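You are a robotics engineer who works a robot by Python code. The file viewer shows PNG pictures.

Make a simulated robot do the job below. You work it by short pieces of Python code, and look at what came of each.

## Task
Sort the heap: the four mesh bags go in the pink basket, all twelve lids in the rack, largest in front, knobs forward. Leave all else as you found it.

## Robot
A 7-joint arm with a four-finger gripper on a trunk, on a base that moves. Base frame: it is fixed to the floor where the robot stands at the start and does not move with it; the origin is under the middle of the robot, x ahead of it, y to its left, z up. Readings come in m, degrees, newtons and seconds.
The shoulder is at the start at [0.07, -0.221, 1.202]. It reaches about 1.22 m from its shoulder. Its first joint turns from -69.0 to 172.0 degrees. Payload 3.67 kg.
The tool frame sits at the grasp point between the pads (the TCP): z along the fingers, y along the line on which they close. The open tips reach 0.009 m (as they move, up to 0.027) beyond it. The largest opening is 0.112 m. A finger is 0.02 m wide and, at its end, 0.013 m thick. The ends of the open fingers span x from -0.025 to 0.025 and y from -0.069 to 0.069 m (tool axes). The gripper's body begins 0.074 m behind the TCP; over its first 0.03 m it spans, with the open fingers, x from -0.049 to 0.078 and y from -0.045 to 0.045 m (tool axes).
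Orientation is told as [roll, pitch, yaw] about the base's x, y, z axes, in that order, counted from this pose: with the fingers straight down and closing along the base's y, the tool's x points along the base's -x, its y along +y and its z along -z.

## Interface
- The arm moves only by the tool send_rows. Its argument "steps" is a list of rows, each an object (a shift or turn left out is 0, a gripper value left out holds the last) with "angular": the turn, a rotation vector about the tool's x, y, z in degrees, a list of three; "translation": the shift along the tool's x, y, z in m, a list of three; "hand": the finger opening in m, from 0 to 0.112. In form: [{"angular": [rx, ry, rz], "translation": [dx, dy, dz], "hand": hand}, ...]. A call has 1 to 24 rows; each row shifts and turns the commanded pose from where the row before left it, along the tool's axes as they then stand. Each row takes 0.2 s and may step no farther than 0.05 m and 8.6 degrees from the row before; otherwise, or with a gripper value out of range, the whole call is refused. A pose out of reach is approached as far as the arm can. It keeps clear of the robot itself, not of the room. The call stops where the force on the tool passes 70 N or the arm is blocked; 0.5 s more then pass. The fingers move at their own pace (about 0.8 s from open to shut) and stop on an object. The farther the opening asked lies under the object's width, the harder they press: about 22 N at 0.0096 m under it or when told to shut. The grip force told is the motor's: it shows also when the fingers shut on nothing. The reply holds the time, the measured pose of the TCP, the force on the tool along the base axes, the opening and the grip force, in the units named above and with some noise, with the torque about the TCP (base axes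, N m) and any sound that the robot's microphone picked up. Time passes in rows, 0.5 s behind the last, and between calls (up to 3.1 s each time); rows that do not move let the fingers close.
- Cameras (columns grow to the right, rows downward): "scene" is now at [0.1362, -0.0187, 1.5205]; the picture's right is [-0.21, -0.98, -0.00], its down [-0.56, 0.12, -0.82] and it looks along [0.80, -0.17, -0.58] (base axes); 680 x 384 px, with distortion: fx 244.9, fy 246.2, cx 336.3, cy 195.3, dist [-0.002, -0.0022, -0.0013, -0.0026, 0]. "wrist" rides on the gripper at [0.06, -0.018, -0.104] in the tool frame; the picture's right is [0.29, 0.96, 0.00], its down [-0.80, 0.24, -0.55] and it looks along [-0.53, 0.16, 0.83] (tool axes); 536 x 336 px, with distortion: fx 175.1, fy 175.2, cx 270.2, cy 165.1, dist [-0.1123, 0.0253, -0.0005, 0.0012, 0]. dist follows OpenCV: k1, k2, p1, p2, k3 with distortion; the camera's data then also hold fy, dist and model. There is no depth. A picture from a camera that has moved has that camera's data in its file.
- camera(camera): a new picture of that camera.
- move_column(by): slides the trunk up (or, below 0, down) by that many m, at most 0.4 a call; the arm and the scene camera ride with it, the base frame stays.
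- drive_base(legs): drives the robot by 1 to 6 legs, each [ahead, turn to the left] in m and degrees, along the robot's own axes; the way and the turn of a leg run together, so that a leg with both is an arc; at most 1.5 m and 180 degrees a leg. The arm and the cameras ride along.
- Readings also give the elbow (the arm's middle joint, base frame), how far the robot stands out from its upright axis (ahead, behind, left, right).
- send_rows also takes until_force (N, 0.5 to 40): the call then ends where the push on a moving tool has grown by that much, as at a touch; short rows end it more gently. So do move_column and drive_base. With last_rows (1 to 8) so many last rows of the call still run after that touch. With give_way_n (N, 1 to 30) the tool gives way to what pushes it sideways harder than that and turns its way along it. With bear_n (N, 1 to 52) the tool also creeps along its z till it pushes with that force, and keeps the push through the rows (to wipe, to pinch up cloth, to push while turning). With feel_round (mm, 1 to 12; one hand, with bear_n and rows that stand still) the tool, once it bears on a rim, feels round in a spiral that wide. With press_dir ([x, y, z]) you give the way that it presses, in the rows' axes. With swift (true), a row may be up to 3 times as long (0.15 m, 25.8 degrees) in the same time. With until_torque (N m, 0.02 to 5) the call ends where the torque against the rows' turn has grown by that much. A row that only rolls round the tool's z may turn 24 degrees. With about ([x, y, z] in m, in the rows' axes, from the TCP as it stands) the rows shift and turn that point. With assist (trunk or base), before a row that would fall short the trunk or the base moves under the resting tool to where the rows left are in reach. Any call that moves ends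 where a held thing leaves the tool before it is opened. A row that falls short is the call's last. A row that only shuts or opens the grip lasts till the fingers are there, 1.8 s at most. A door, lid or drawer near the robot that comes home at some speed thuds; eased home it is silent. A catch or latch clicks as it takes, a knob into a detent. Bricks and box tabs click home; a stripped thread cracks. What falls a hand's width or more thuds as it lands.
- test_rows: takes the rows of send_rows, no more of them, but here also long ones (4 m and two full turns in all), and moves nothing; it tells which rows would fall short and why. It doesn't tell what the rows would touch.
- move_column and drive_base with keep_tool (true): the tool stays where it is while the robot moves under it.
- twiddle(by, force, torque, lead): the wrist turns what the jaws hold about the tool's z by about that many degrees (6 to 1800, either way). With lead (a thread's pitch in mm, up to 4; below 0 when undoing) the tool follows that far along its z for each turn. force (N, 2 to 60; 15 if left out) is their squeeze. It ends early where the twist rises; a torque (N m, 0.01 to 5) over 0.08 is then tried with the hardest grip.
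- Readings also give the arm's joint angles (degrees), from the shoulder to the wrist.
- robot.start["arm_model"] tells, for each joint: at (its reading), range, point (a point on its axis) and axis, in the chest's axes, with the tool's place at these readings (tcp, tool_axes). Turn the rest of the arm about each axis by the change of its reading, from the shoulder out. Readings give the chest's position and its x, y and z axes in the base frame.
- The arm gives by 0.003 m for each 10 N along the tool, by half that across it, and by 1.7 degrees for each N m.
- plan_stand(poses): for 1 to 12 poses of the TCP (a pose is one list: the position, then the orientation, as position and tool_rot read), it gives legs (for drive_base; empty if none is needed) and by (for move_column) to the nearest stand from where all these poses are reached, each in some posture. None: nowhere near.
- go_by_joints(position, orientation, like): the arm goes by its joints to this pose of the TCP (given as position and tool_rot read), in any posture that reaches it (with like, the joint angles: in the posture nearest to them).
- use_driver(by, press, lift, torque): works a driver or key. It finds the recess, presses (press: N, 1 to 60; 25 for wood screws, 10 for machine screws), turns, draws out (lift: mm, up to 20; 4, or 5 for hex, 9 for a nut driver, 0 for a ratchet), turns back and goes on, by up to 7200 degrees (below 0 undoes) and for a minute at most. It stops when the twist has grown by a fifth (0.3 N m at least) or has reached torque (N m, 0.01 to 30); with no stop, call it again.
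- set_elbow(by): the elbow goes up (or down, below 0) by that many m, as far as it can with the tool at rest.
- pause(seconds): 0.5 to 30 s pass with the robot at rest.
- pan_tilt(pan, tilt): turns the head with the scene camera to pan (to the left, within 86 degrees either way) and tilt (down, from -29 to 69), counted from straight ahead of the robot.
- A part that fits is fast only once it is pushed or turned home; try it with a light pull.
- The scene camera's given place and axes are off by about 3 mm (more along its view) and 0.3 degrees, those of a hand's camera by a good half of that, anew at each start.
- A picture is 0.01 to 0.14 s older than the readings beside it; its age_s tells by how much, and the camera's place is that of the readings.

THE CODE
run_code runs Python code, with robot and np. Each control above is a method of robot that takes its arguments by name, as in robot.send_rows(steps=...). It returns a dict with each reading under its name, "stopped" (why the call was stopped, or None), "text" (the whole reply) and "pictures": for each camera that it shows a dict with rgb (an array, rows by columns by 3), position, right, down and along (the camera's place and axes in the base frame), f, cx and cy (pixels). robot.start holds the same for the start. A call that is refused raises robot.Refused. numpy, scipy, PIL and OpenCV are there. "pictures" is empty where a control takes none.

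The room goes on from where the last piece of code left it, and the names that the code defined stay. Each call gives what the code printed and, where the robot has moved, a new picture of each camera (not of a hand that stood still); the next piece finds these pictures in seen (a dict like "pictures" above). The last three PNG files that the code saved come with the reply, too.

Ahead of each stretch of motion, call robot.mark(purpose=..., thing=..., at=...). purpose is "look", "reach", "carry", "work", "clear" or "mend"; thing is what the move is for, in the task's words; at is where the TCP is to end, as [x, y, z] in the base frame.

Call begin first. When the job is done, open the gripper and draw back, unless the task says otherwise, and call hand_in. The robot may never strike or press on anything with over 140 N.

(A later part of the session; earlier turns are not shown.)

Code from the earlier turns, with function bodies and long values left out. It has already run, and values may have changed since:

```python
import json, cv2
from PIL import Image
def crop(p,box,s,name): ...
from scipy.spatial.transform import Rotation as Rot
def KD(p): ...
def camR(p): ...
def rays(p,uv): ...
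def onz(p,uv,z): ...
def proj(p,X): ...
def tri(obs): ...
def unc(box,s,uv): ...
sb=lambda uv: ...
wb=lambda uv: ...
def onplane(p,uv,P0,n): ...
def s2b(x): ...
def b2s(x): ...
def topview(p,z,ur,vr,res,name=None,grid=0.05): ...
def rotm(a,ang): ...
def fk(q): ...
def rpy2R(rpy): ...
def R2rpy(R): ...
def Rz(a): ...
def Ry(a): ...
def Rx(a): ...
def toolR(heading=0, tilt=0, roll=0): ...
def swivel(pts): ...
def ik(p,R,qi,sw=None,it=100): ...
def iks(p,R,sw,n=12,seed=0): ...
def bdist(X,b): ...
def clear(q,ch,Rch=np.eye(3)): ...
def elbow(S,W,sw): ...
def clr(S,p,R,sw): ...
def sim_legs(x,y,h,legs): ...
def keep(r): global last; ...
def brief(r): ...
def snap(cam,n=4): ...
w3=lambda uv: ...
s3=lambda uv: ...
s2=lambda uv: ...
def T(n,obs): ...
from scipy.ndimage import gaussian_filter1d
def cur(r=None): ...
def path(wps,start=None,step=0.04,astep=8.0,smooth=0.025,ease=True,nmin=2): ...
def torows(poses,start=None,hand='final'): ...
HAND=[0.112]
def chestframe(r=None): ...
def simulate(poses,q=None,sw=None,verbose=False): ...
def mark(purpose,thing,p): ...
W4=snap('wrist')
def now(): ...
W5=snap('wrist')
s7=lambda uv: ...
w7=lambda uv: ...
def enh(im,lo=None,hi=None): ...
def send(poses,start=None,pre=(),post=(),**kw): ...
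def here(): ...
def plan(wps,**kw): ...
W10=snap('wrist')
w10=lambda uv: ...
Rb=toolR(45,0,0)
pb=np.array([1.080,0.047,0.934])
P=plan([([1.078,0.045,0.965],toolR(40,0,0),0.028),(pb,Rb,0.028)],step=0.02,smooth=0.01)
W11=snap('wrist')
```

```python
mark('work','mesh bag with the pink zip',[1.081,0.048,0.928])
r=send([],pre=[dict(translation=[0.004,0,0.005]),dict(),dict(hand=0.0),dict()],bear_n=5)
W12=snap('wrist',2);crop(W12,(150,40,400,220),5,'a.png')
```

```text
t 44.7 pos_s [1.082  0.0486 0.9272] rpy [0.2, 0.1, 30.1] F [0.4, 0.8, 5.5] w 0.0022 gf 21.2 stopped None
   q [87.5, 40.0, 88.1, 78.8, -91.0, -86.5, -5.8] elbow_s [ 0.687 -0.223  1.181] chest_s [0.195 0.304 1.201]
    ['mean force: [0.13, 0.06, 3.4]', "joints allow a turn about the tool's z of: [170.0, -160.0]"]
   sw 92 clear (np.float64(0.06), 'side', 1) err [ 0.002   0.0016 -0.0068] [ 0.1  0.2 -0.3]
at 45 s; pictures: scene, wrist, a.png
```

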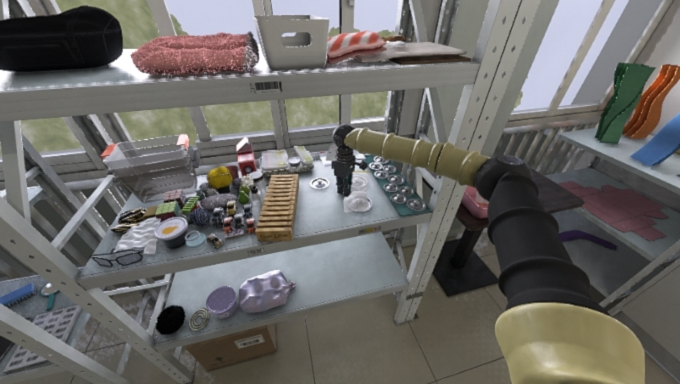

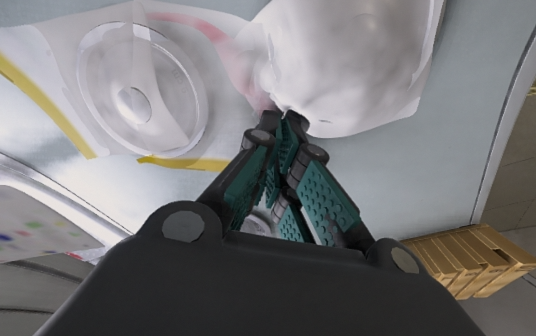

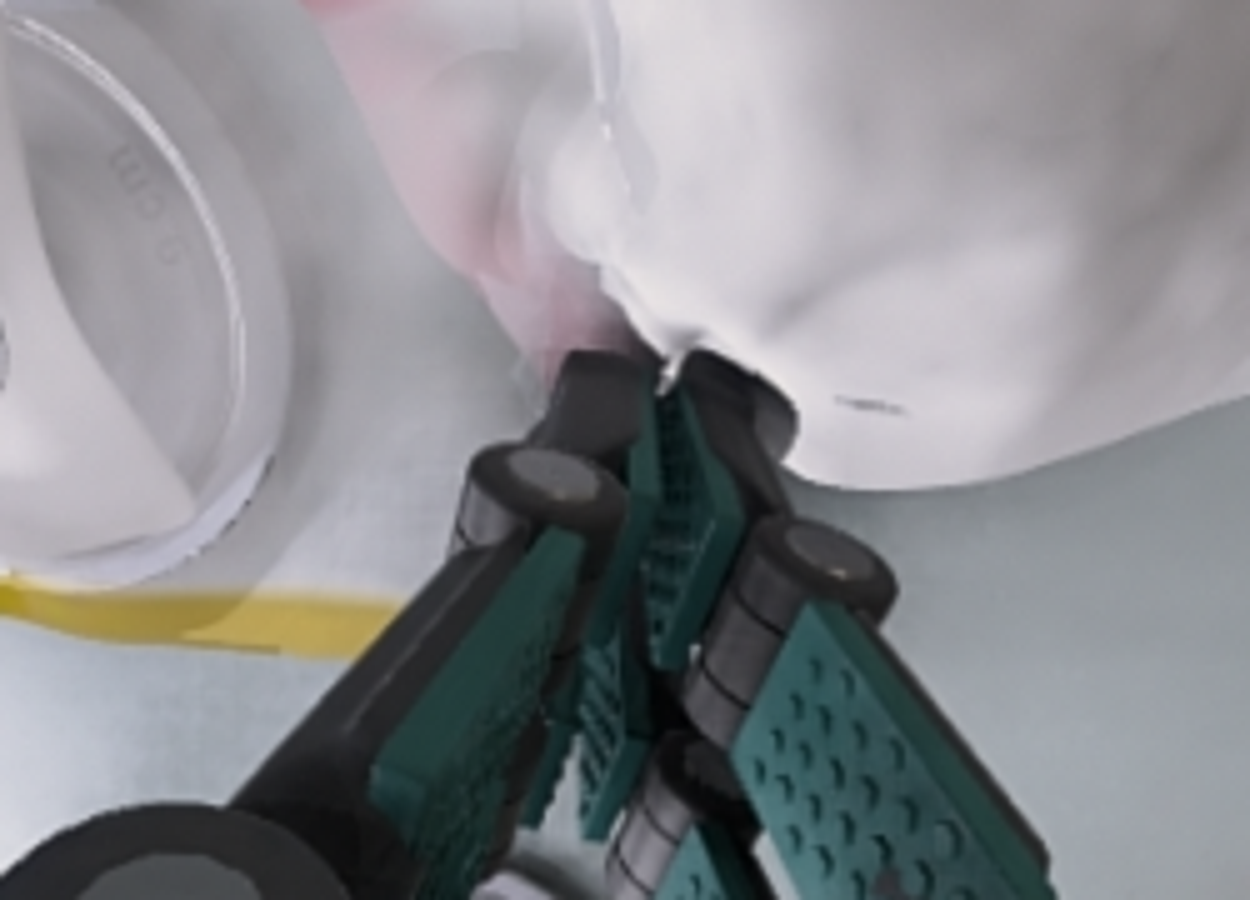

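```python
# estimate of the commanded pose (rows add to it), kept by a small filter
class KF:
    def reset(s,r=None): s.p,s.R=cur(r);s.P=np.diag([0.001**2]*3+[np.radians(0.25)**2]*3)
    def move(s,p,R):
        d=p-s.p;F=np.eye(6);F[:3,3:]=-np.array([[0,-d[2],d[1]],[d[2],0,-d[0]],[-d[1],d[0],0]])
        s.P=F@s.P@F.T+np.diag([0.0002**2]*3+[np.radians(0.02)**2]*3);s.p,s.R=p.copy(),R.copy()
    def upd(s,sig=0.001,siga=0.25,r=None):
        p,R=cur(r);y=np.r_[p-s.p,Rot.from_matrix(R@s.R.T).as_rotvec()]
        K=s.P@np.linalg.inv(s.P+np.diag([sig**2]*3+[np.radians(siga)**2]*3));x=K@y
        s.p=s.p+x[:3];s.R=Rot.from_rotvec(x[3:]).as_matrix()@s.R;s.P=(np.eye(6)-K)@s.P
kf=KF();kf.reset()
def here(): return kf.p.copy(),kf.R.copy()
def send(poses,pre=(),post=(),sig=0.0015,**kw):
    start=here();h=HAND[0]
    for x in pre:
        if 'hand' in x: HAND[0]=x['hand']
    rows=list(pre)+torows(poses,start)+list(post);HAND[0]=h
    for i in range(0,len(rows),24):
        r=keep(robot.send_rows(steps=rows[i:i+24],**kw))
        for x in rows[i:i+24]:
            if 'hand' in x: HAND[0]=x['hand']
        if r['stopped']: break
    tgt=poses[-1] if poses else start
    if r['stopped'] or 'bear_n' in kw or 'give_way_n' in kw:
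        R=kf.R if not poses else tgt[1]
        if np.degrees(Rot.from_matrix(R.T@cur()[1]).magnitude())<1.0 and 'give_way_n' not in kw:
            Pa=kf.P[3:,3:].copy();kf.reset();kf.R=R.copy();kf.P[3:,3:]=Pa+np.eye(3)*np.radians(0.1)**2
        else: kf.reset()
    else:
        kf.move(tgt[0],tgt[1]);kf.upd(sig)
    brief(r);print('   sw',round(swivel(fk(r['joint angles'])[2])),'clear',clear(r['joint angles'],*chestframe()),'err',(cur()[0]-tgt[0]).round(4),np.degrees(Rot.from_matrix(cur()[1]@tgt[1].T).as_rotvec()).round(1),'kf-meas',(kf.p-cur()[0]).round(4))
    return r
mark('carry','mesh bag with the pink zip',[1.04,-0.69,0.83])
P=plan([([1.07,0.05,0.985],toolR(40,3,0)),([1.0,0.03,1.045],toolR(20,15,0))],step=0.03,smooth=0.02);simulate(P)
r=send(P)
W13=snap('wrist');S13=snap('scene');crop(W13,(0,0,536,336),3,'a.png');crop(S13,(300,120,440,230),8,'b.png')
```

```text
sim: n 7 end q [ 93.  54.  93. 102. -94. -81.  28.] sw 88 worst (np.float64(0.033), 'upper', 1, 6)
t 47.1 pos_s [0.9985 0.0322 1.0436] rpy [0.1, -14.9, 5.4] F [-0.2, 0.5, 0.1] w 0.0022 gf 21.1 stopped None
   q [91.8, 54.4, 93.6, 102.3, -94.8, -81.5, 28.3] elbow_s [ 0.597 -0.321  1.218] chest_s [0.195 0.303 1.206]
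    ["joints allow a turn about the tool's z of: [140.0, -200.0]"]
   sw 87 clear (np.float64(0.032), 'upper', 1) err [-0.0015  0.0022 -0.0014] [0.1 0.1 0. ] kf-meas [ 0.001  -0.0015  0.001 ]
at 48 s; pictures: scene, wrist, a.png, b.png
```

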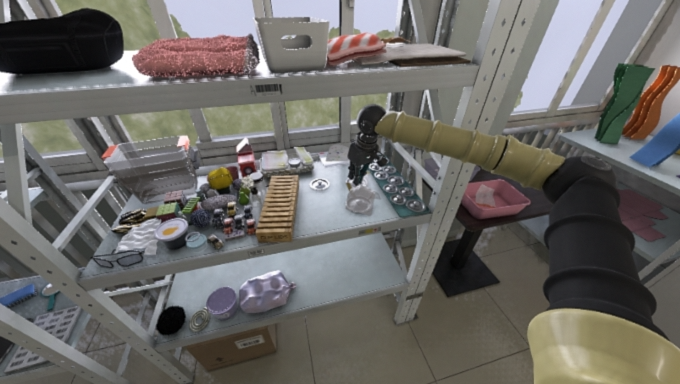

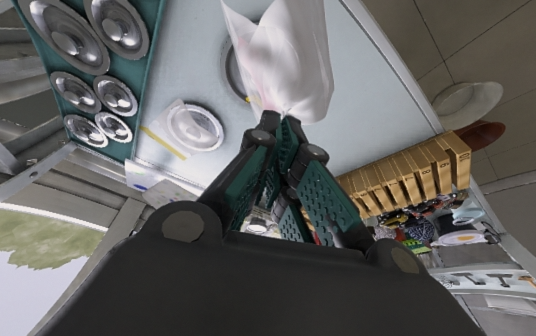

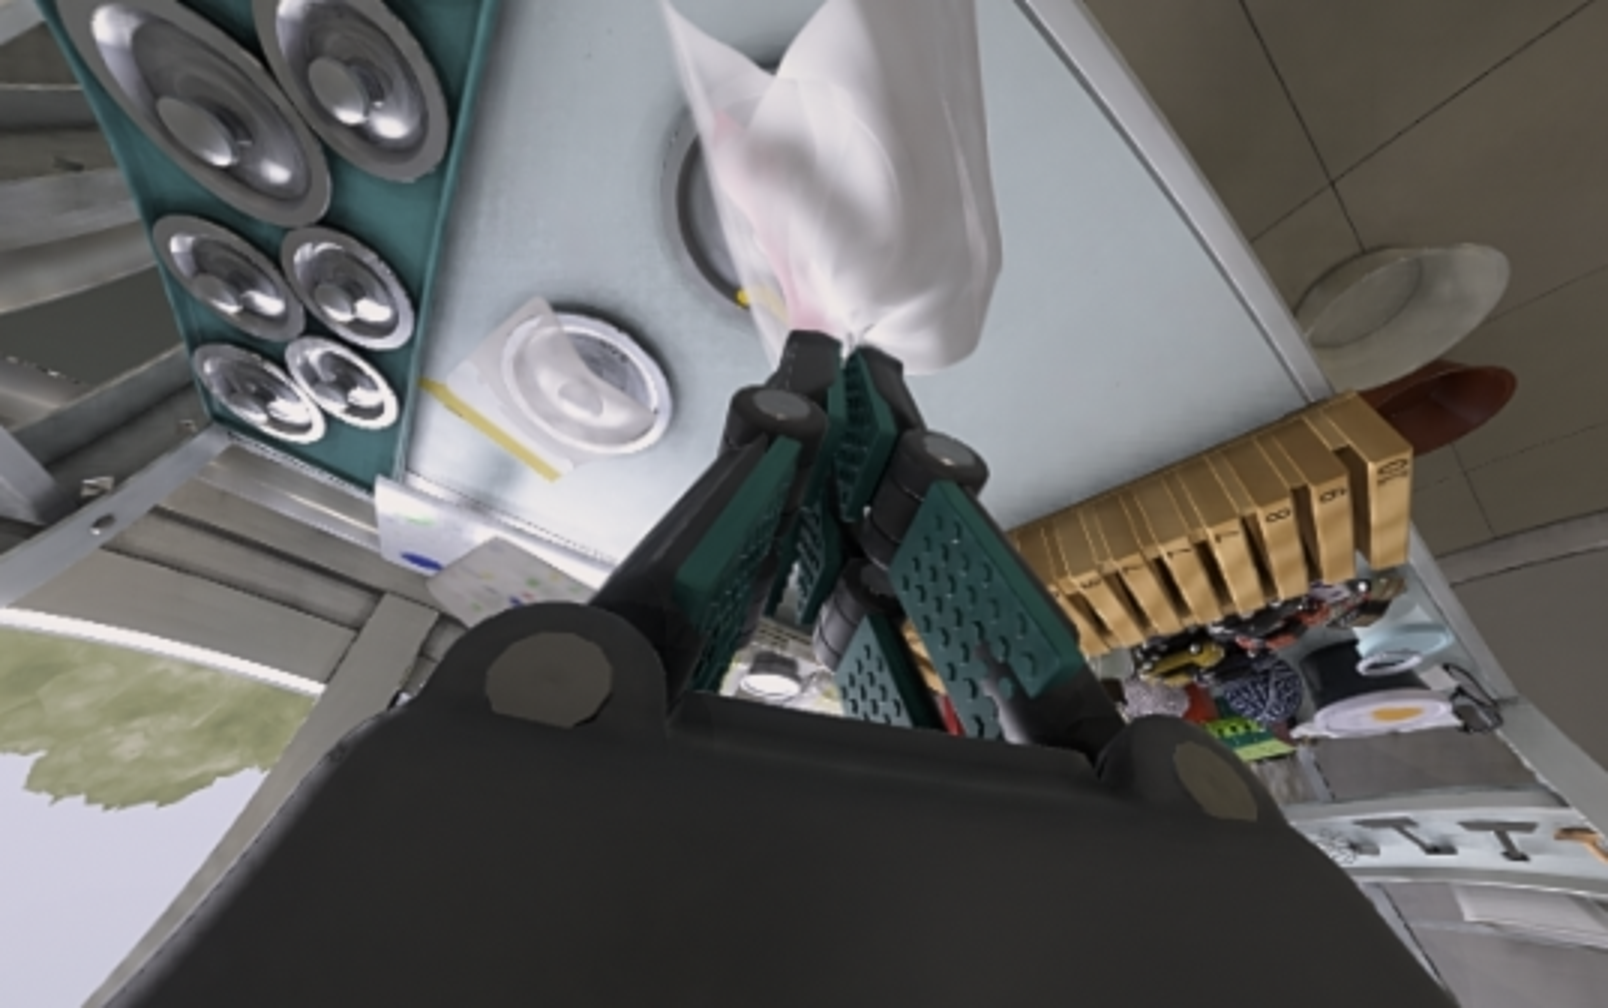

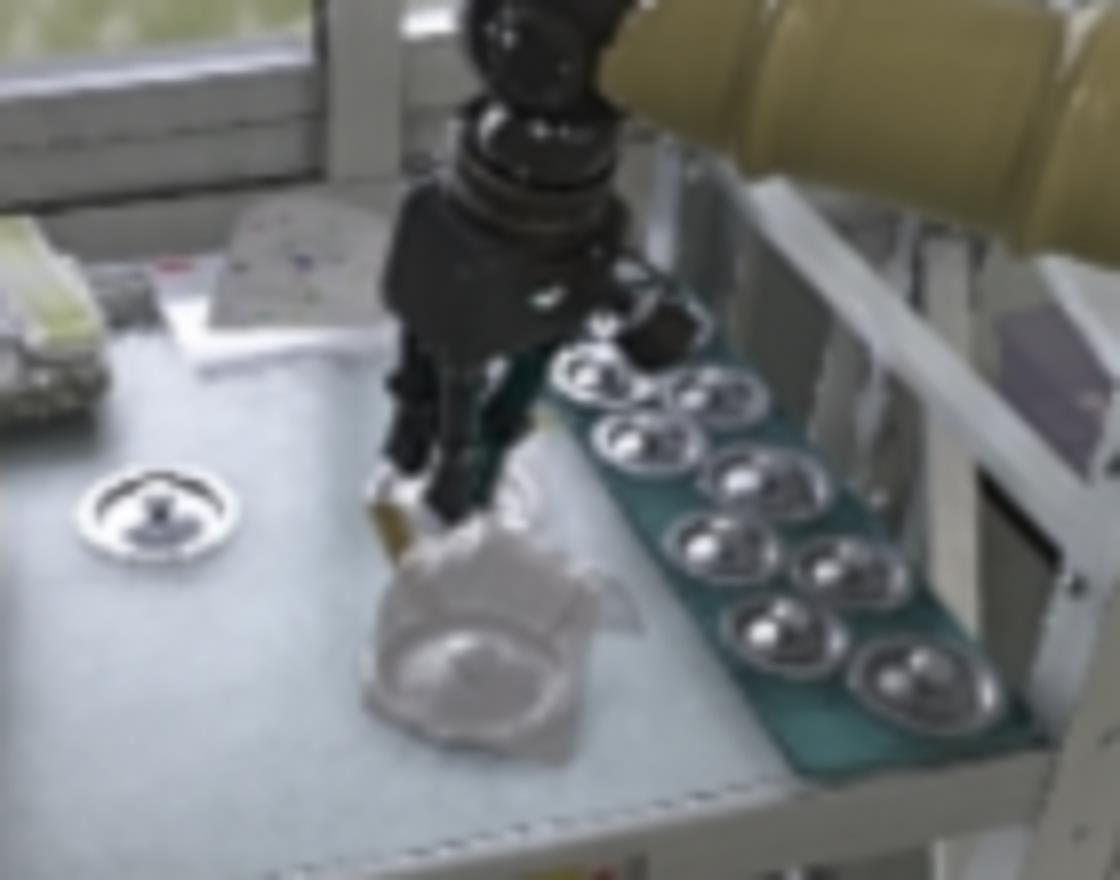

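```python
r=keep(robot.pause(seconds=1.0));brief(r)
W14=snap('wrist');S14=snap('scene')
a=np.hstack([W13['rgb'][0:150,200:350],W14['rgb'][0:150,200:350]]);crop(enh(a,60,230),(0,0,300,150),5,'a.png')
s13=lambda uv:unc((300,120),8,uv)
T('yellow tip',[(W13,w10((742,297))),(S13,s13((400,555)))])
T('corner',[(W13,w10((662,2))),(S13,s13((640,632)))])
```

```text
t 52.5 pos_s [0.9988 0.0323 1.0432] rpy [0.1, -14.8, 5.4] F [0.7, -0.8, 0.0] w 0.0016 gf 20.8 stopped None
   q [91.8, 54.3, 93.6, 102.2, -94.8, -81.5, 28.2] elbow_s [ 0.597 -0.321  1.218] chest_s [0.195 0.303 1.206]
    ['mean force: [-0.05, 0.12, 0.08]']
yellow tip [1.0372 0.0235 0.9495] [(4.1, 15.3), (4.0, 2.5)]
corner [ 0.9606 -0.0513  0.9583] [(0.1, 0.2), (0.0, -0.0)]
at 54 s; pictures: scene, wrist, a.png
```

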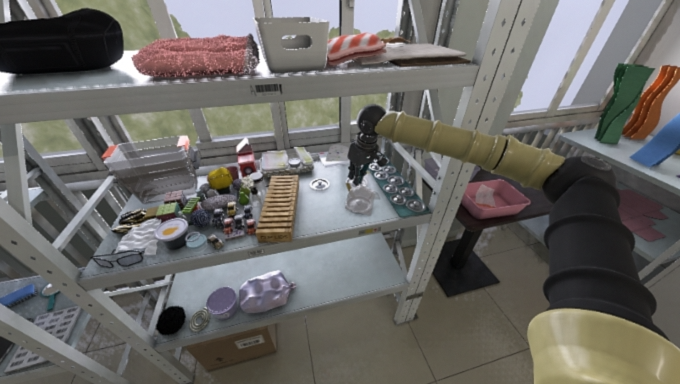

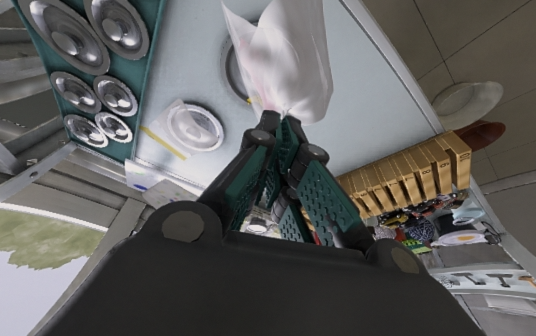

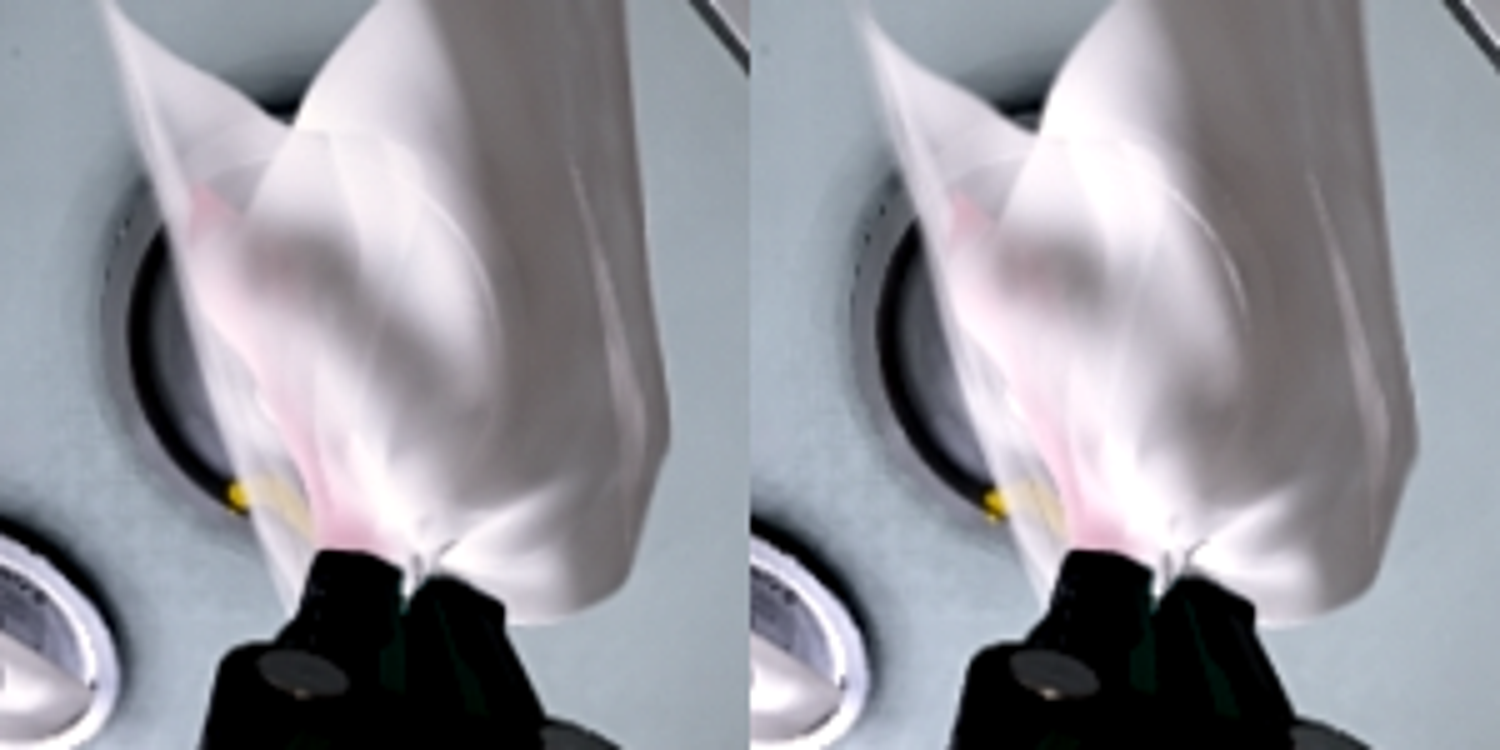

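```python
mark('carry','mesh bags with the pink and the yellow zip',[1.045,-0.69,0.84])
P=plan([([0.86,-0.02,1.05],toolR(5,22,0)),([0.76,-0.2,1.04],toolR(-12,26,0)),([0.78,-0.45,1.02],toolR(-30,34,0)),([1.035,-0.685,0.96],toolR(-40,40,0))],step=0.042,smooth=0.04);simulate(P)
r=send(P,sig=0.004)
W15=snap('wrist',2);S15=snap('scene',2);crop(S15,(400,120,600,260),5,'b.png')
```

```text
sim: n 24 end q [  85.   68.   88.   47. -103.  -46.   26.] sw 96 worst (np.float64(0.034), 'upper', 1, 0)
t 59.9 pos_s [ 1.0353 -0.6862  0.9551] rpy [0.3, -40.0, -54.7] F [-0.4, -0.4, 1.1] w 0.0016 gf 20.7 stopped None
   q [87.2, 69.9, 86.2, 53.5, -108.6, -48.0, 32.4] elbow_s [ 0.48  -0.394  1.194] chest_s [0.195 0.269 1.209]
    ["joints allow a turn about the tool's z of: [140.0, -200.0]"]
   sw 95 clear (np.float64(0.17), 'side', 1) err [ 0.0003 -0.0012 -0.0049] [ 0.2 -0.1  0.1] kf-meas [0.0001 0.0011 0.0033]
at 61 s; pictures: scene, wrist, b.png
```

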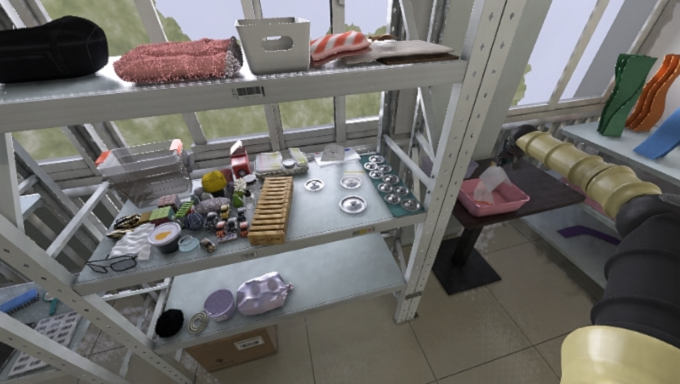

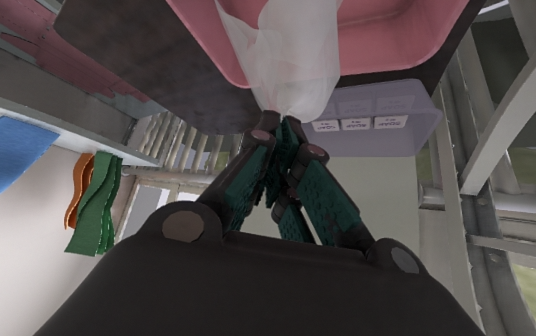

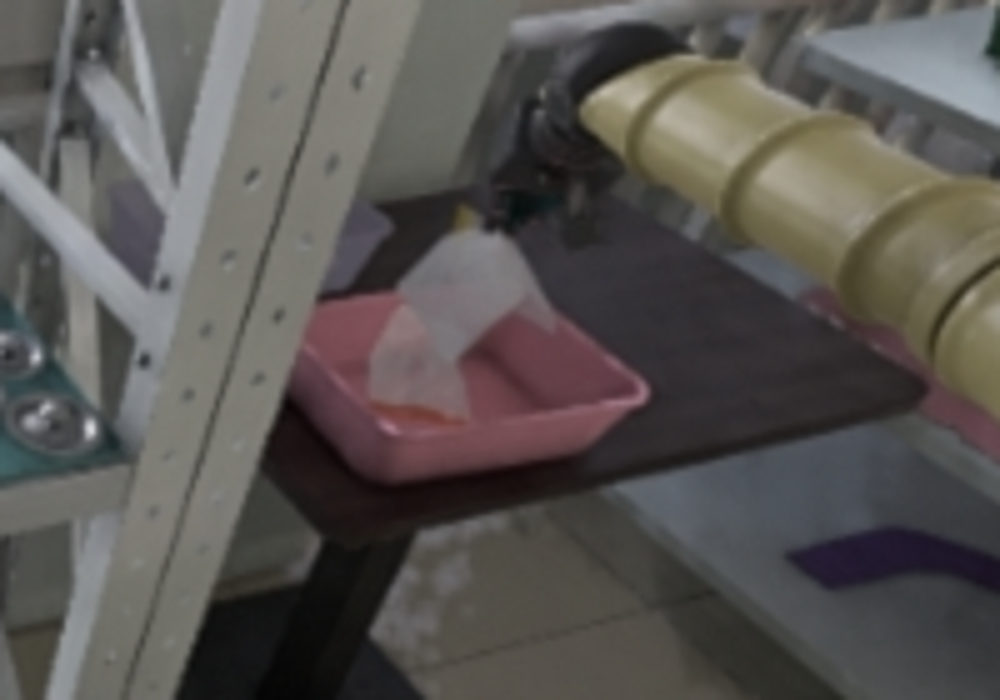

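```python
T('y corner',[(W15,(216,1)),(S15,s7((556,333)))])
T('left bulge',[(W15,(340,70)),(S15,s7((398,288)))])
d=rays(S15,s7((450,367)))[0]
for z in (0.8,0.83,0.86,0.89): X=onz(S15,s7((450,367)),z);print(b2s(X),np.linalg.norm(b2s(X)-cur()[0]).round(3),proj(W15,X).round())
print('rim',b2s(onz(S15,[s7(x) for x in [(395,432),(648,388),(500,285),(315,303)]],0.78)))
crop(S15,(295,145,430,225),9,'a.png')
```

```text
y corner [ 0.9751 -0.7208  0.8578] [(2.0, 0.6), (0.4, 0.0)]
left bulge [ 1.0831 -0.6502  0.8438] [(1.2, 5.4), (0.5, 1.1)]
[ 1.0177 -0.6685  0.8   ] 0.157 [311.  -9.]
[ 0.989  -0.6308  0.83  ] 0.144 [358. -68.]
[ 0.9604 -0.593   0.86  ] 0.153 [ 1074. -1282.]
[ 0.9318 -0.5553  0.89  ] 0.179 [-1461536.  1820033.]
rim [[ 0.9725 -0.5789  0.78  ]
 [ 0.957  -0.8455  0.78  ]
 [ 1.1365 -0.8423  0.78  ]
 [ 1.1652 -0.6392  0.78  ]]
at 61 s; pictures: a.png
```

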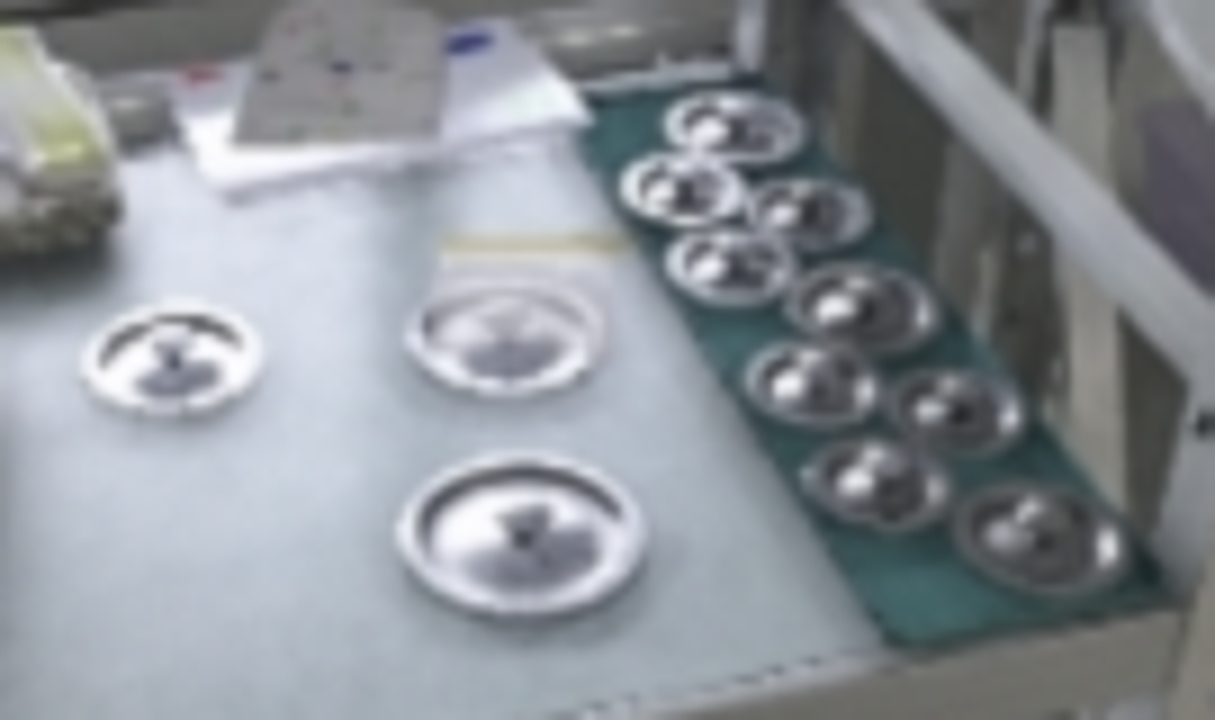

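```python
P=plan([([1.06,-0.70,0.89],toolR(-42,45,0)),([1.05,-0.715,0.84],toolR(-43,46,0)),([1.035,-0.725,0.805],toolR(-44,46,0))],step=0.03,smooth=0.015);simulate(P)
t=robot.test_rows(steps=torows(P,here()))['text'];print(t)
if 'every row' in t:
    r=send(P,sig=0.003)
    S16=snap('scene',2);crop(S16,(400,120,600,260),5,'b.png')
```

```text
sim: n 7 end q [  74.   64.   84.   41. -110.  -30.   41.] sw 107 worst (np.float64(0.043), 'table', 2, 6)
every row is in reach
t 65.7 pos_s [ 1.0345 -0.7234  0.8014] rpy [-0.3, -45.6, -57.6] F [0.5, 1.8, 0.6] w 0.0016 gf 21.4 stopped None
   q [72.9, 63.3, 85.1, 40.0, -109.0, -29.8, 38.6] elbow_s [ 0.517 -0.365  1.125] chest_s [0.195 0.273 1.209]
    ["joints allow a turn about the tool's z of: [140.0, -200.0]"]
   sw 107 clear (np.float64(0.041), 'table', 2) err [-0.0005  0.0016 -0.0036] [0.1 0.4 0.8] kf-meas [ 0.0018 -0.0013  0.0024]
at 66 s; pictures: scene, wrist, b.png
```

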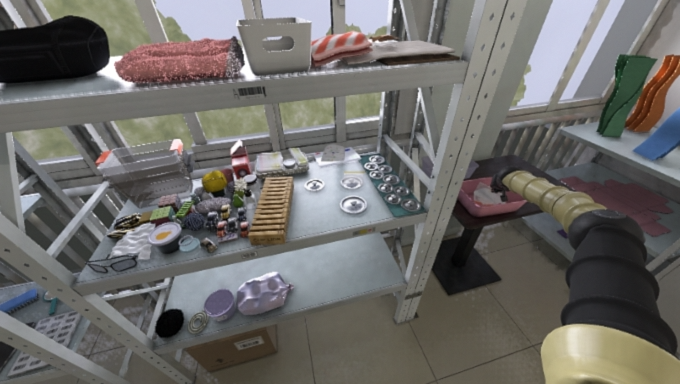

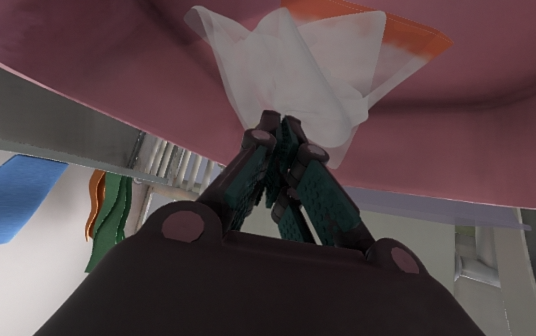

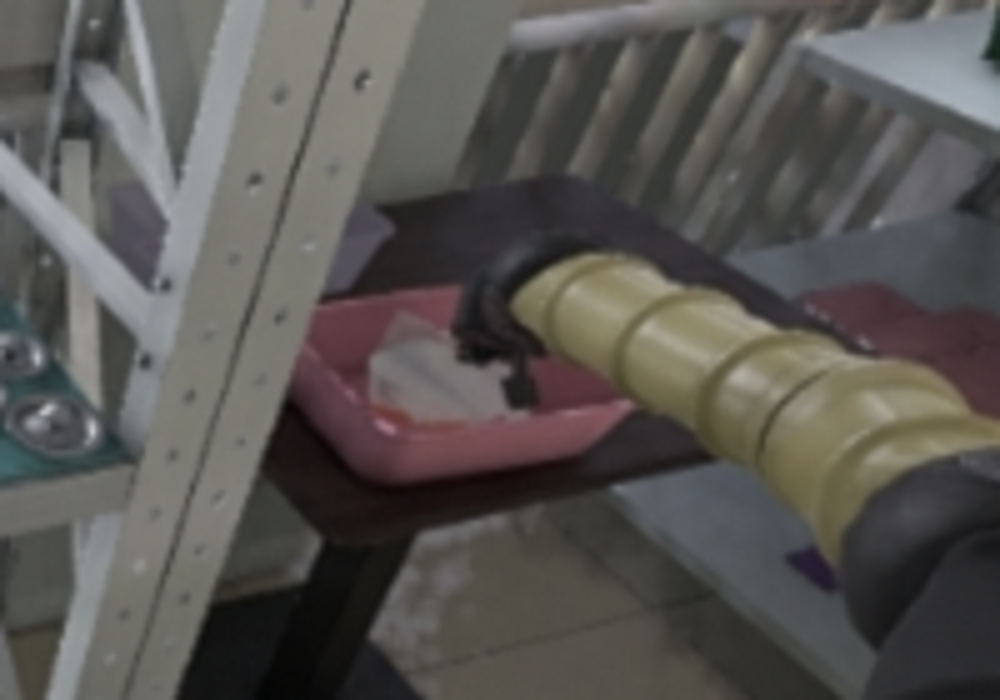

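```python
mark('clear','mesh bags with the pink and the yellow zip',[0.99,-0.66,0.92])
P=plan([([1.025,-0.71,0.85],toolR(-43,45,0),0.05),([0.99,-0.66,0.92],toolR(-40,42,0),0.05)],step=0.04)
P=[(p,R,0.05) for p,R,h in P]
r=send(P,pre=[dict(hand=0.05),dict()],sig=0.003)
S17=snap('scene',2);crop(S17,(400,120,600,260),5,'b.png')
topview(W14,0.907,(1.05,1.35),(-0.15,0.1),0.0003,'a.png');
```

```text
t 68.3 pos_s [ 0.9889 -0.6583  0.9198] rpy [-0.3, -42.2, -54.7] F [0.2, -0.2, 0.4] w 0.0495 gf 0.1 stopped None
   q [83.2, 77.0, 86.2, 67.2, -117.8, -45.5, 44.8] elbow_s [ 0.42  -0.414  1.184] chest_s [0.195 0.273 1.209]
    ["joints allow a turn about the tool's z of: [130.0, -210.0]"]
   sw 98 clear (np.float64(0.164), 'table', 2) err [-0.0011  0.0017 -0.0002] [-0.3 -0.  -0.3] kf-meas [ 0.0005 -0.0015  0.0005]
at 68 s; pictures: scene, wrist, b.png, a.png
```

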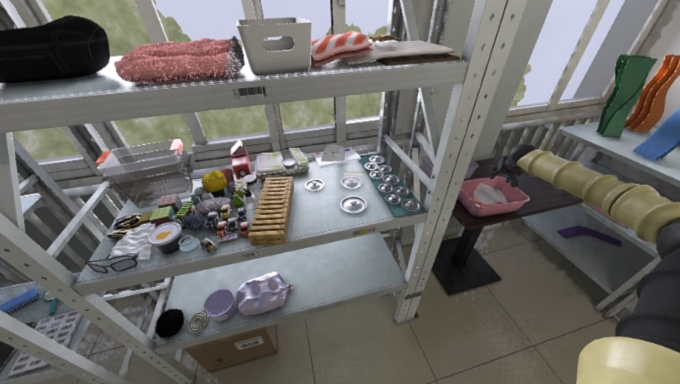

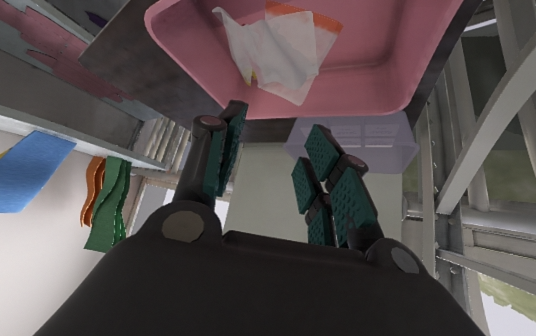

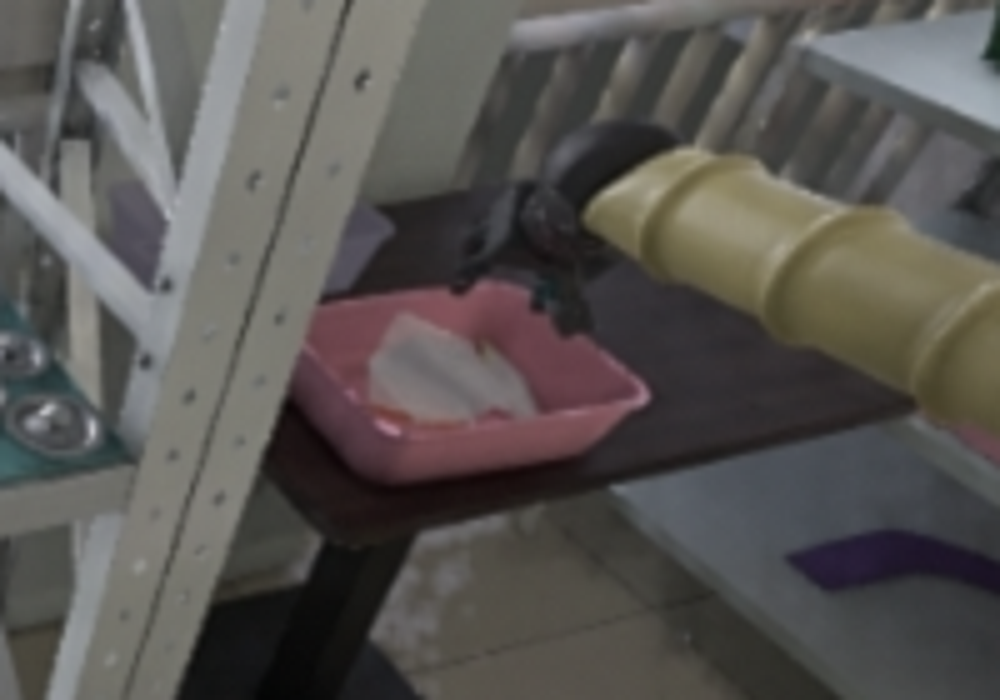

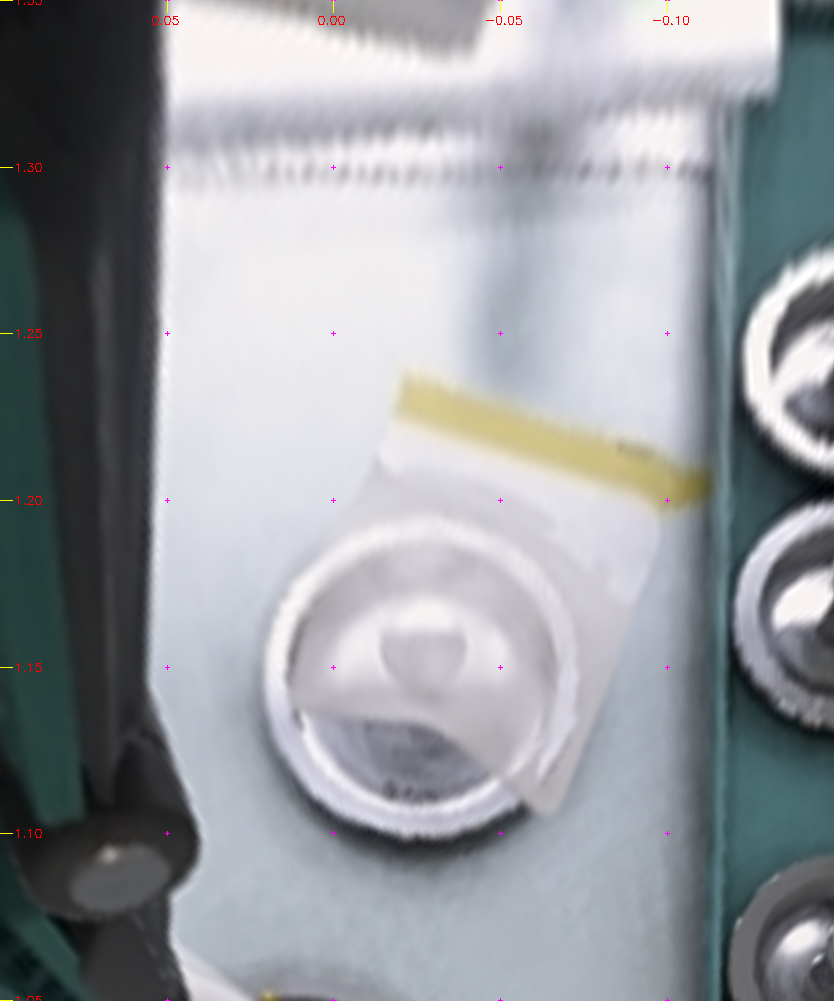

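```python
pb=np.array([1.217,-0.059,0.934]);Rb=toolR(-17,0,0)
mark('reach','last mesh bag with the yellow zip',pb)
P=plan([([0.79,-0.43,0.99],toolR(-30,32,0)),([0.78,-0.2,1.01],toolR(-20,22,0)),([0.95,-0.06,1.01],toolR(-15,12,0)),([1.19,-0.055,0.995],toolR(-17,3,0),0.04)],step=0.048,smooth=0.04)
simulate(P+[(pb,Rb,0)])
t=robot.test_rows(steps=torows(P[2::3]+[(pb,Rb,None)],here()))['text'];print(t)
r=send(P,sig=0.003)
W18=snap('wrist');crop(W18,(0,0,536,336),3,'a.png')
topview(W18,0.907,(1.05,1.35),(-0.25,0.2),0.0004,'b.png');
```

```text
sim: n 23 end q [ 87.  27.  92.  42. -94. -88.  32.] sw 89 worst (np.float64(0.003), 'side', 1, 19)
Traceback (most recent call last):
  File "code32", line 6, in <module>
    t=robot.test_rows(steps=torows(P[2::3]+[(pb,Rb,None)],here()))['text'];print(t)
                            ~~~~~~^^^^^^^^^^^^^^^^^^^^^^^^^^^^^^^
  File "code13", line 43, in torows
    if h is not None and (abs(h-hp)>=0.004 or (abs(h-hp)>1e-6 and abs(h-poses[-1][2])<1e-9)): row['hand']=float(np.clip(h,0,0.112));hp=h
                                                                      ~^~~~~~~~~~~~~
TypeError: unsupported operand type(s) for -: 'float' and 'NoneType'
at 68 s; pictures: none, as the robot has not moved
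```

```python
from scipy.optimize import least_squares
from scipy.ndimage import map_coordinates, gaussian_filter
def circ(c,R,n=72,ax=None):
    a=np.linspace(0,2*np.pi,n,endpoint=False)
    if ax is None: e1,e2=np.array([1.,0,0]),np.array([0,1.,0])
    else:
        ax=np.array(ax)/np.linalg.norm(ax);e1=np.cross(ax,[0,0,1] if abs(ax[2])<0.9 else [1,0,0]);e1/=np.linalg.norm(e1);e2=np.cross(ax,e1)
    return np.array(c)+R*(np.outer(np.cos(a),e1)+np.outer(np.sin(a),e2))
def ps(p,X): return proj(p,s2b(X))
def edges(p,c,R,win=3,n=72,ax=None):
    uv=ps(p,circ(c,R,n,ax));t=np.roll(uv,-1,0)-np.roll(uv,1,0);nr=np.c_[t[:,1],-t[:,0]];nr/=np.linalg.norm(nr,axis=1,keepdims=True)
    im=p['rgb'].astype(float);s=np.arange(-win-1,win+1.01,0.1);out=[]
    for i in range(n):
        q=uv[i]+s[:,None]*nr[i]
        if q.min()<1 or q[:,0].max()>im.shape[1]-2 or q[:,1].max()>im.shape[0]-2: continue
        pr=np.array([map_coordinates(im[...,k],[q[:,1],q[:,0]],order=1) for k in range(3)])
        g=np.linalg.norm(gaussian_filter1d(pr,5,axis=1,order=1),axis=0)[10:-10];j=g.argmax()
        if 0<j<len(g)-1 and g[j]>0.5: out.append(q[j+10])
    return np.array(out)
def fitcirc(views,c,R,fixz=False,fixR=False,win=3,pts=None):
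    x=np.r_[c,R]
    for it in range(3):
        E=pts or [edges(p,x[:3],x[3],win if it==0 else max(1.5,win/2)) for p in views]
        def f(y):
            o=[]
            for p,e in zip(views,E):
                if len(e)==0: continue
                X=b2s(onz(p,e,y[2]));d=X[:,:2]-y[:2];rr=np.linalg.norm(d,axis=1)
                Y=X.copy();Y[:,:2]=y[:2]+d/rr[:,None]*y[3]
                o.append(np.sign(rr-y[3])*np.linalg.norm(ps(p,Y)-e,axis=1))
            o.append([(y[2]-c[2])*(1e5 if fixz else 1),(y[3]-R)*(1e5 if fixR else 1)])
            return np.concatenate(o)
        s=least_squares(f,x,loss='cauchy',f_scale=0.4,x_scale=0.001);x=s.x
    return x,np.median(np.abs(s.fun)).round(2),len(s.fun)
def overlay(p,curves,box,s,name=None,cols=None):
    im=np.array(Image.fromarray(p['rgb']).crop(box).resize(((box[2]-box[0])*s,(box[3]-box[1])*s),Image.BICUBIC))
    for i,c in enumerate(curves):
        uv=(ps(p,np.array(c).reshape(-1,3))-box[:2]+0.5)*s-0.5
        col=cols[i] if cols else [(255,0,0),(0,255,0),(255,255,0),(0,255,255),(255,0,255)][i%5]
        for q in uv:
            if np.abs(q).max()<1e4: cv2.circle(im,(int(round(q[0])),int(round(q[1]))),1,col,-1)
    if name: Image.fromarray(im).save(name)
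    return im
for n,c,R in [('a',(1.056,-0.148),0.032),('b',(1.107,-0.195),0.037),('c',(1.159,-0.150),0.032),('d',(1.193,-0.204),0.032),('e',(1.233,-0.152),0.032),('f',(1.28,-0.2),0.037)]:
    print(n,fitcirc([W10,W14],np.r_[c,0.912],R),fitcirc([W10],np.r_[c,0.912],R,fixz=True),fitcirc([W14],np.r_[c,0.912],R,fixz=True))
print('9',fitcirc([W14,W12],[1.143,-0.026,0.911],0.046))
```

```text
a (array([ 1.0562, -0.1469,  0.9137,  0.0322]), np.float64(0.28), 119) (array([ 1.0565, -0.1477,  0.912 ,  0.0324]), np.float64(0.19), 71) (array([ 1.0574, -0.1483,  0.912 ,  0.0324]), np.float64(0.2), 53)
b (array([ 1.107 , -0.1958,  0.912 ,  0.0374]), np.float64(0.3), 128) (array([ 1.1068, -0.1955,  0.912 ,  0.0374]), np.float64(0.11), 72) (array([ 1.1073, -0.196 ,  0.912 ,  0.0374]), np.float64(0.23), 57)
c (array([ 1.1584, -0.1486,  0.9135,  0.0323]), np.float64(0.24), 141) (array([ 1.1593, -0.1495,  0.912 ,  0.0326]), np.float64(0.23), 70) (array([ 1.1606, -0.1499,  0.912 ,  0.0325]), np.float64(0.3), 72)
d (array([ 1.1926, -0.203 ,  0.9135,  0.0325]), np.float64(0.32), 130) (array([ 1.1938, -0.2041,  0.912 ,  0.0327]), np.float64(0.22), 65) (array([ 1.1945, -0.2046,  0.912 ,  0.0326]), np.float64(0.38), 67)
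e (array([ 1.2323, -0.1515,  0.9132,  0.0324]), np.float64(0.23), 139) (array([ 1.2332, -0.1522,  0.912 ,  0.0327]), np.float64(0.2), 68) (array([ 1.2344, -0.1526,  0.912 ,  0.0325]), np.float64(0.2), 70)
f (array([ 1.2814, -0.201 ,  0.9129,  0.0374]), np.float64(0.33), 135) (array([ 1.2826, -0.2018,  0.912 ,  0.0376]), np.float64(0.3), 68) (array([ 1.283 , -0.2019,  0.912 ,  0.0375]), np.float64(0.32), 69)
9 (array([ 1.1447, -0.0253,  0.9091,  0.0472]), np.float64(0.27), 135)
at 68 s; pictures: none, as the robot has not moved
```

```python
P=plan([([0.79,-0.43,0.99],toolR(-30,32,0)),([0.78,-0.17,1.01],toolR(-25,24,0)),([0.93,0.0,1.01],toolR(-30,18,0)),([1.10,0.0,1.005],toolR(-30,14,0)),([1.205,-0.052,0.99],toolR(-17,3,0),0.04)],step=0.05*0.98,smooth=0.035)
simulate(P+[(pb,Rb,0)],verbose=True)
print(robot.test_rows(steps=torows(P[2::3]+[(pb,Rb,0.04)],here()))['text'])
```

```text
0 [ 0.974 -0.643  0.926] [  84.   79.   86.   72. -118.  -47.   45.] 97 (np.float64(0.156), 'side', 1)
1 [ 0.944 -0.608  0.936] [  85.   83.   87.   80. -119.  -51.   47.] 96 (np.float64(0.134), 'side', 1)
2 [ 0.915 -0.574  0.946] [  86.   87.   87.   88. -119.  -54.   48.] 95 (np.float64(0.116), 'side', 1)
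3 [ 0.885 -0.539  0.957] [  86.   90.   88.   95. -119.  -57.   49.] 94 (np.float64(0.107), 'side', 1)
4 [ 0.855 -0.505  0.967] [  87.   94.   88.  102. -119.  -60.   50.] 93 (np.float64(0.1), 'side', 2)
5 [ 0.825 -0.47   0.978] [  87.   96.   89.  108. -118.  -64.   51.] 92 (np.float64(0.094), 'side', 2)
6 [ 0.8   -0.431  0.987] [  88.   98.   90.  114. -117.  -67.   52.] 92 (np.float64(0.094), 'side', 2)
7 [ 0.789 -0.386  0.993] [  88.   98.   90.  119. -116.  -70.   55.] 91 (np.float64(0.09), 'side', 2)
8 [ 0.787 -0.339  0.997] [  89.   96.   91.  123. -116.  -74.   58.] 90 (np.float64(0.09), 'side', 2)
9 [ 0.785 -0.293  1.001] [  89.   94.   91.  126. -116.  -77.   62.] 90 (np.float64(0.09), 'side', 2)
10 [ 0.783 -0.246  1.004] [  89.   91.   92.  129. -115.  -80.   66.] 90 (np.float64(0.09), 'side', 2)
11 [ 0.784 -0.199  1.008] [  89.   87.   92.  131. -114.  -84.   71.] 89 (np.float64(0.097), 'side', 2)
12 [ 0.798 -0.155  1.01 ] [  90.   81.   92.  131. -112.  -86.   75.] 89 (np.float64(0.103), 'side', 2)
13 [ 0.826 -0.118  1.01 ] [  90.   75.   92.  128. -111.  -89.   79.] 89 (np.float64(0.109), 'side', 2)
14 [ 0.857 -0.082  1.01 ] [  90.   69.   92.  125. -110.  -90.   83.] 89 (np.float64(0.108), 'upper', 1)
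15 [ 0.889 -0.048  1.01 ] [  90.   63.   92.  120. -109.  -91.   85.] 89 (np.float64(0.088), 'upper', 1)
16 [ 0.924 -0.017  1.01 ] [  90.   58.   92.  115. -108.  -92.   86.] 89 (np.float64(0.074), 'upper', 1)
17 [ 0.968 -0.002  1.009] [  90.   53.   92.  108. -107.  -92.   84.] 89 (np.float64(0.072), 'upper', 1)
18 [ 1.014 -0.     1.008] [  90.   49.   92.  100. -107.  -91.   80.] 88 (np.float64(0.063), 'side', 1)
19 [ 1.061 -0.001  1.006] [  90.   46.   93.   92. -106.  -90.   76.] 88 (np.float64(0.046), 'side', 1)
20 [ 1.107 -0.008  1.003] [  89.   42.   93.   82. -103.  -89.   68.] 88 (np.float64(0.033), 'side', 1)
21 [ 1.151 -0.025  0.998] [  89.   38.   93.   71. -100.  -89.   56.] 87 (np.float64(0.023), 'side', 1)
22 [ 1.188 -0.044  0.992] [ 89.  33.  93.  58. -97. -89.  44.] 87 (np.float64(0.024), 'side', 1)
23 [ 1.205 -0.052  0.99 ] [ 89.  31.  94.  51. -96. -90.  37.] 87 (np.float64(0.032), 'side', 1)
24 [ 1.217 -0.059  0.934] [ 86.  27.  93.  42. -95. -89.  32.] 87 (np.float64(0.049), 'side', 1)
sim: n 25 end q [ 86.  27.  93.  42. -95. -89.  32.] sw 87 worst (np.float64(0.023), 'side', 1, 21)
every row is in reach
at 68 s; pictures: scene, wrist
```

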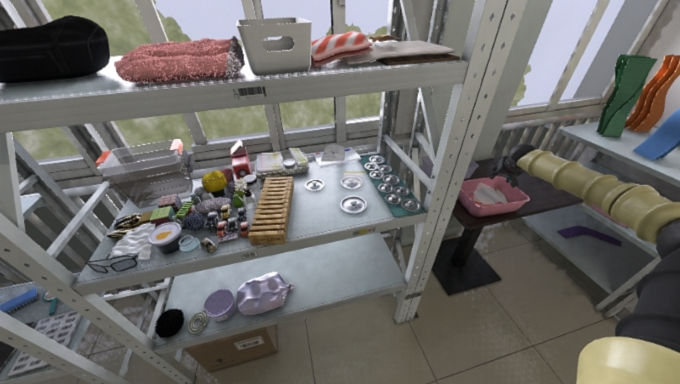

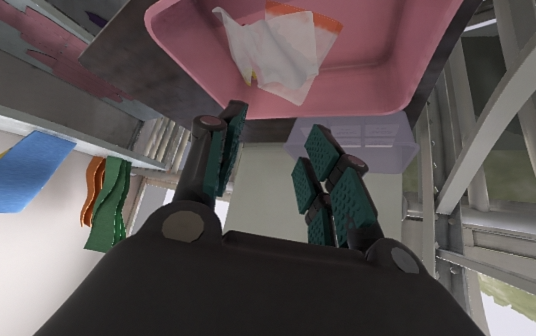

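```python
mark('reach','last mesh bag with the yellow zip',pb)
r=send(P,sig=0.003)
W18=snap('wrist');S18=snap('scene');crop(W18,(0,0,536,336),3,'a.png')
topview(W18,0.907,(1.05,1.35),(-0.25,0.2),0.0004,'b.png');
```

```text
t 74.5 pos_s [ 1.2035 -0.054   0.988 ] rpy [0.0, -2.7, -31.7] F [0.4, 0.9, -0.3] w 0.0397 gf 0.1 stopped None
   q [90.4, 32.1, 90.2, 49.9, -91.6, -88.2, 35.0] elbow_s [ 0.724 -0.164  1.201] chest_s [0.195 0.302 1.203]
    ["joints allow a turn about the tool's z of: [130.0, -200.0]"]
   sw 90 clear (np.float64(0.044), 'side', 1) err [-0.0015 -0.002  -0.002 ] [ 0.1  0.3 -0.1] kf-meas [0.0015 0.0018 0.0017]
at 74 s; pictures: scene, wrist, a.png, b.png
```

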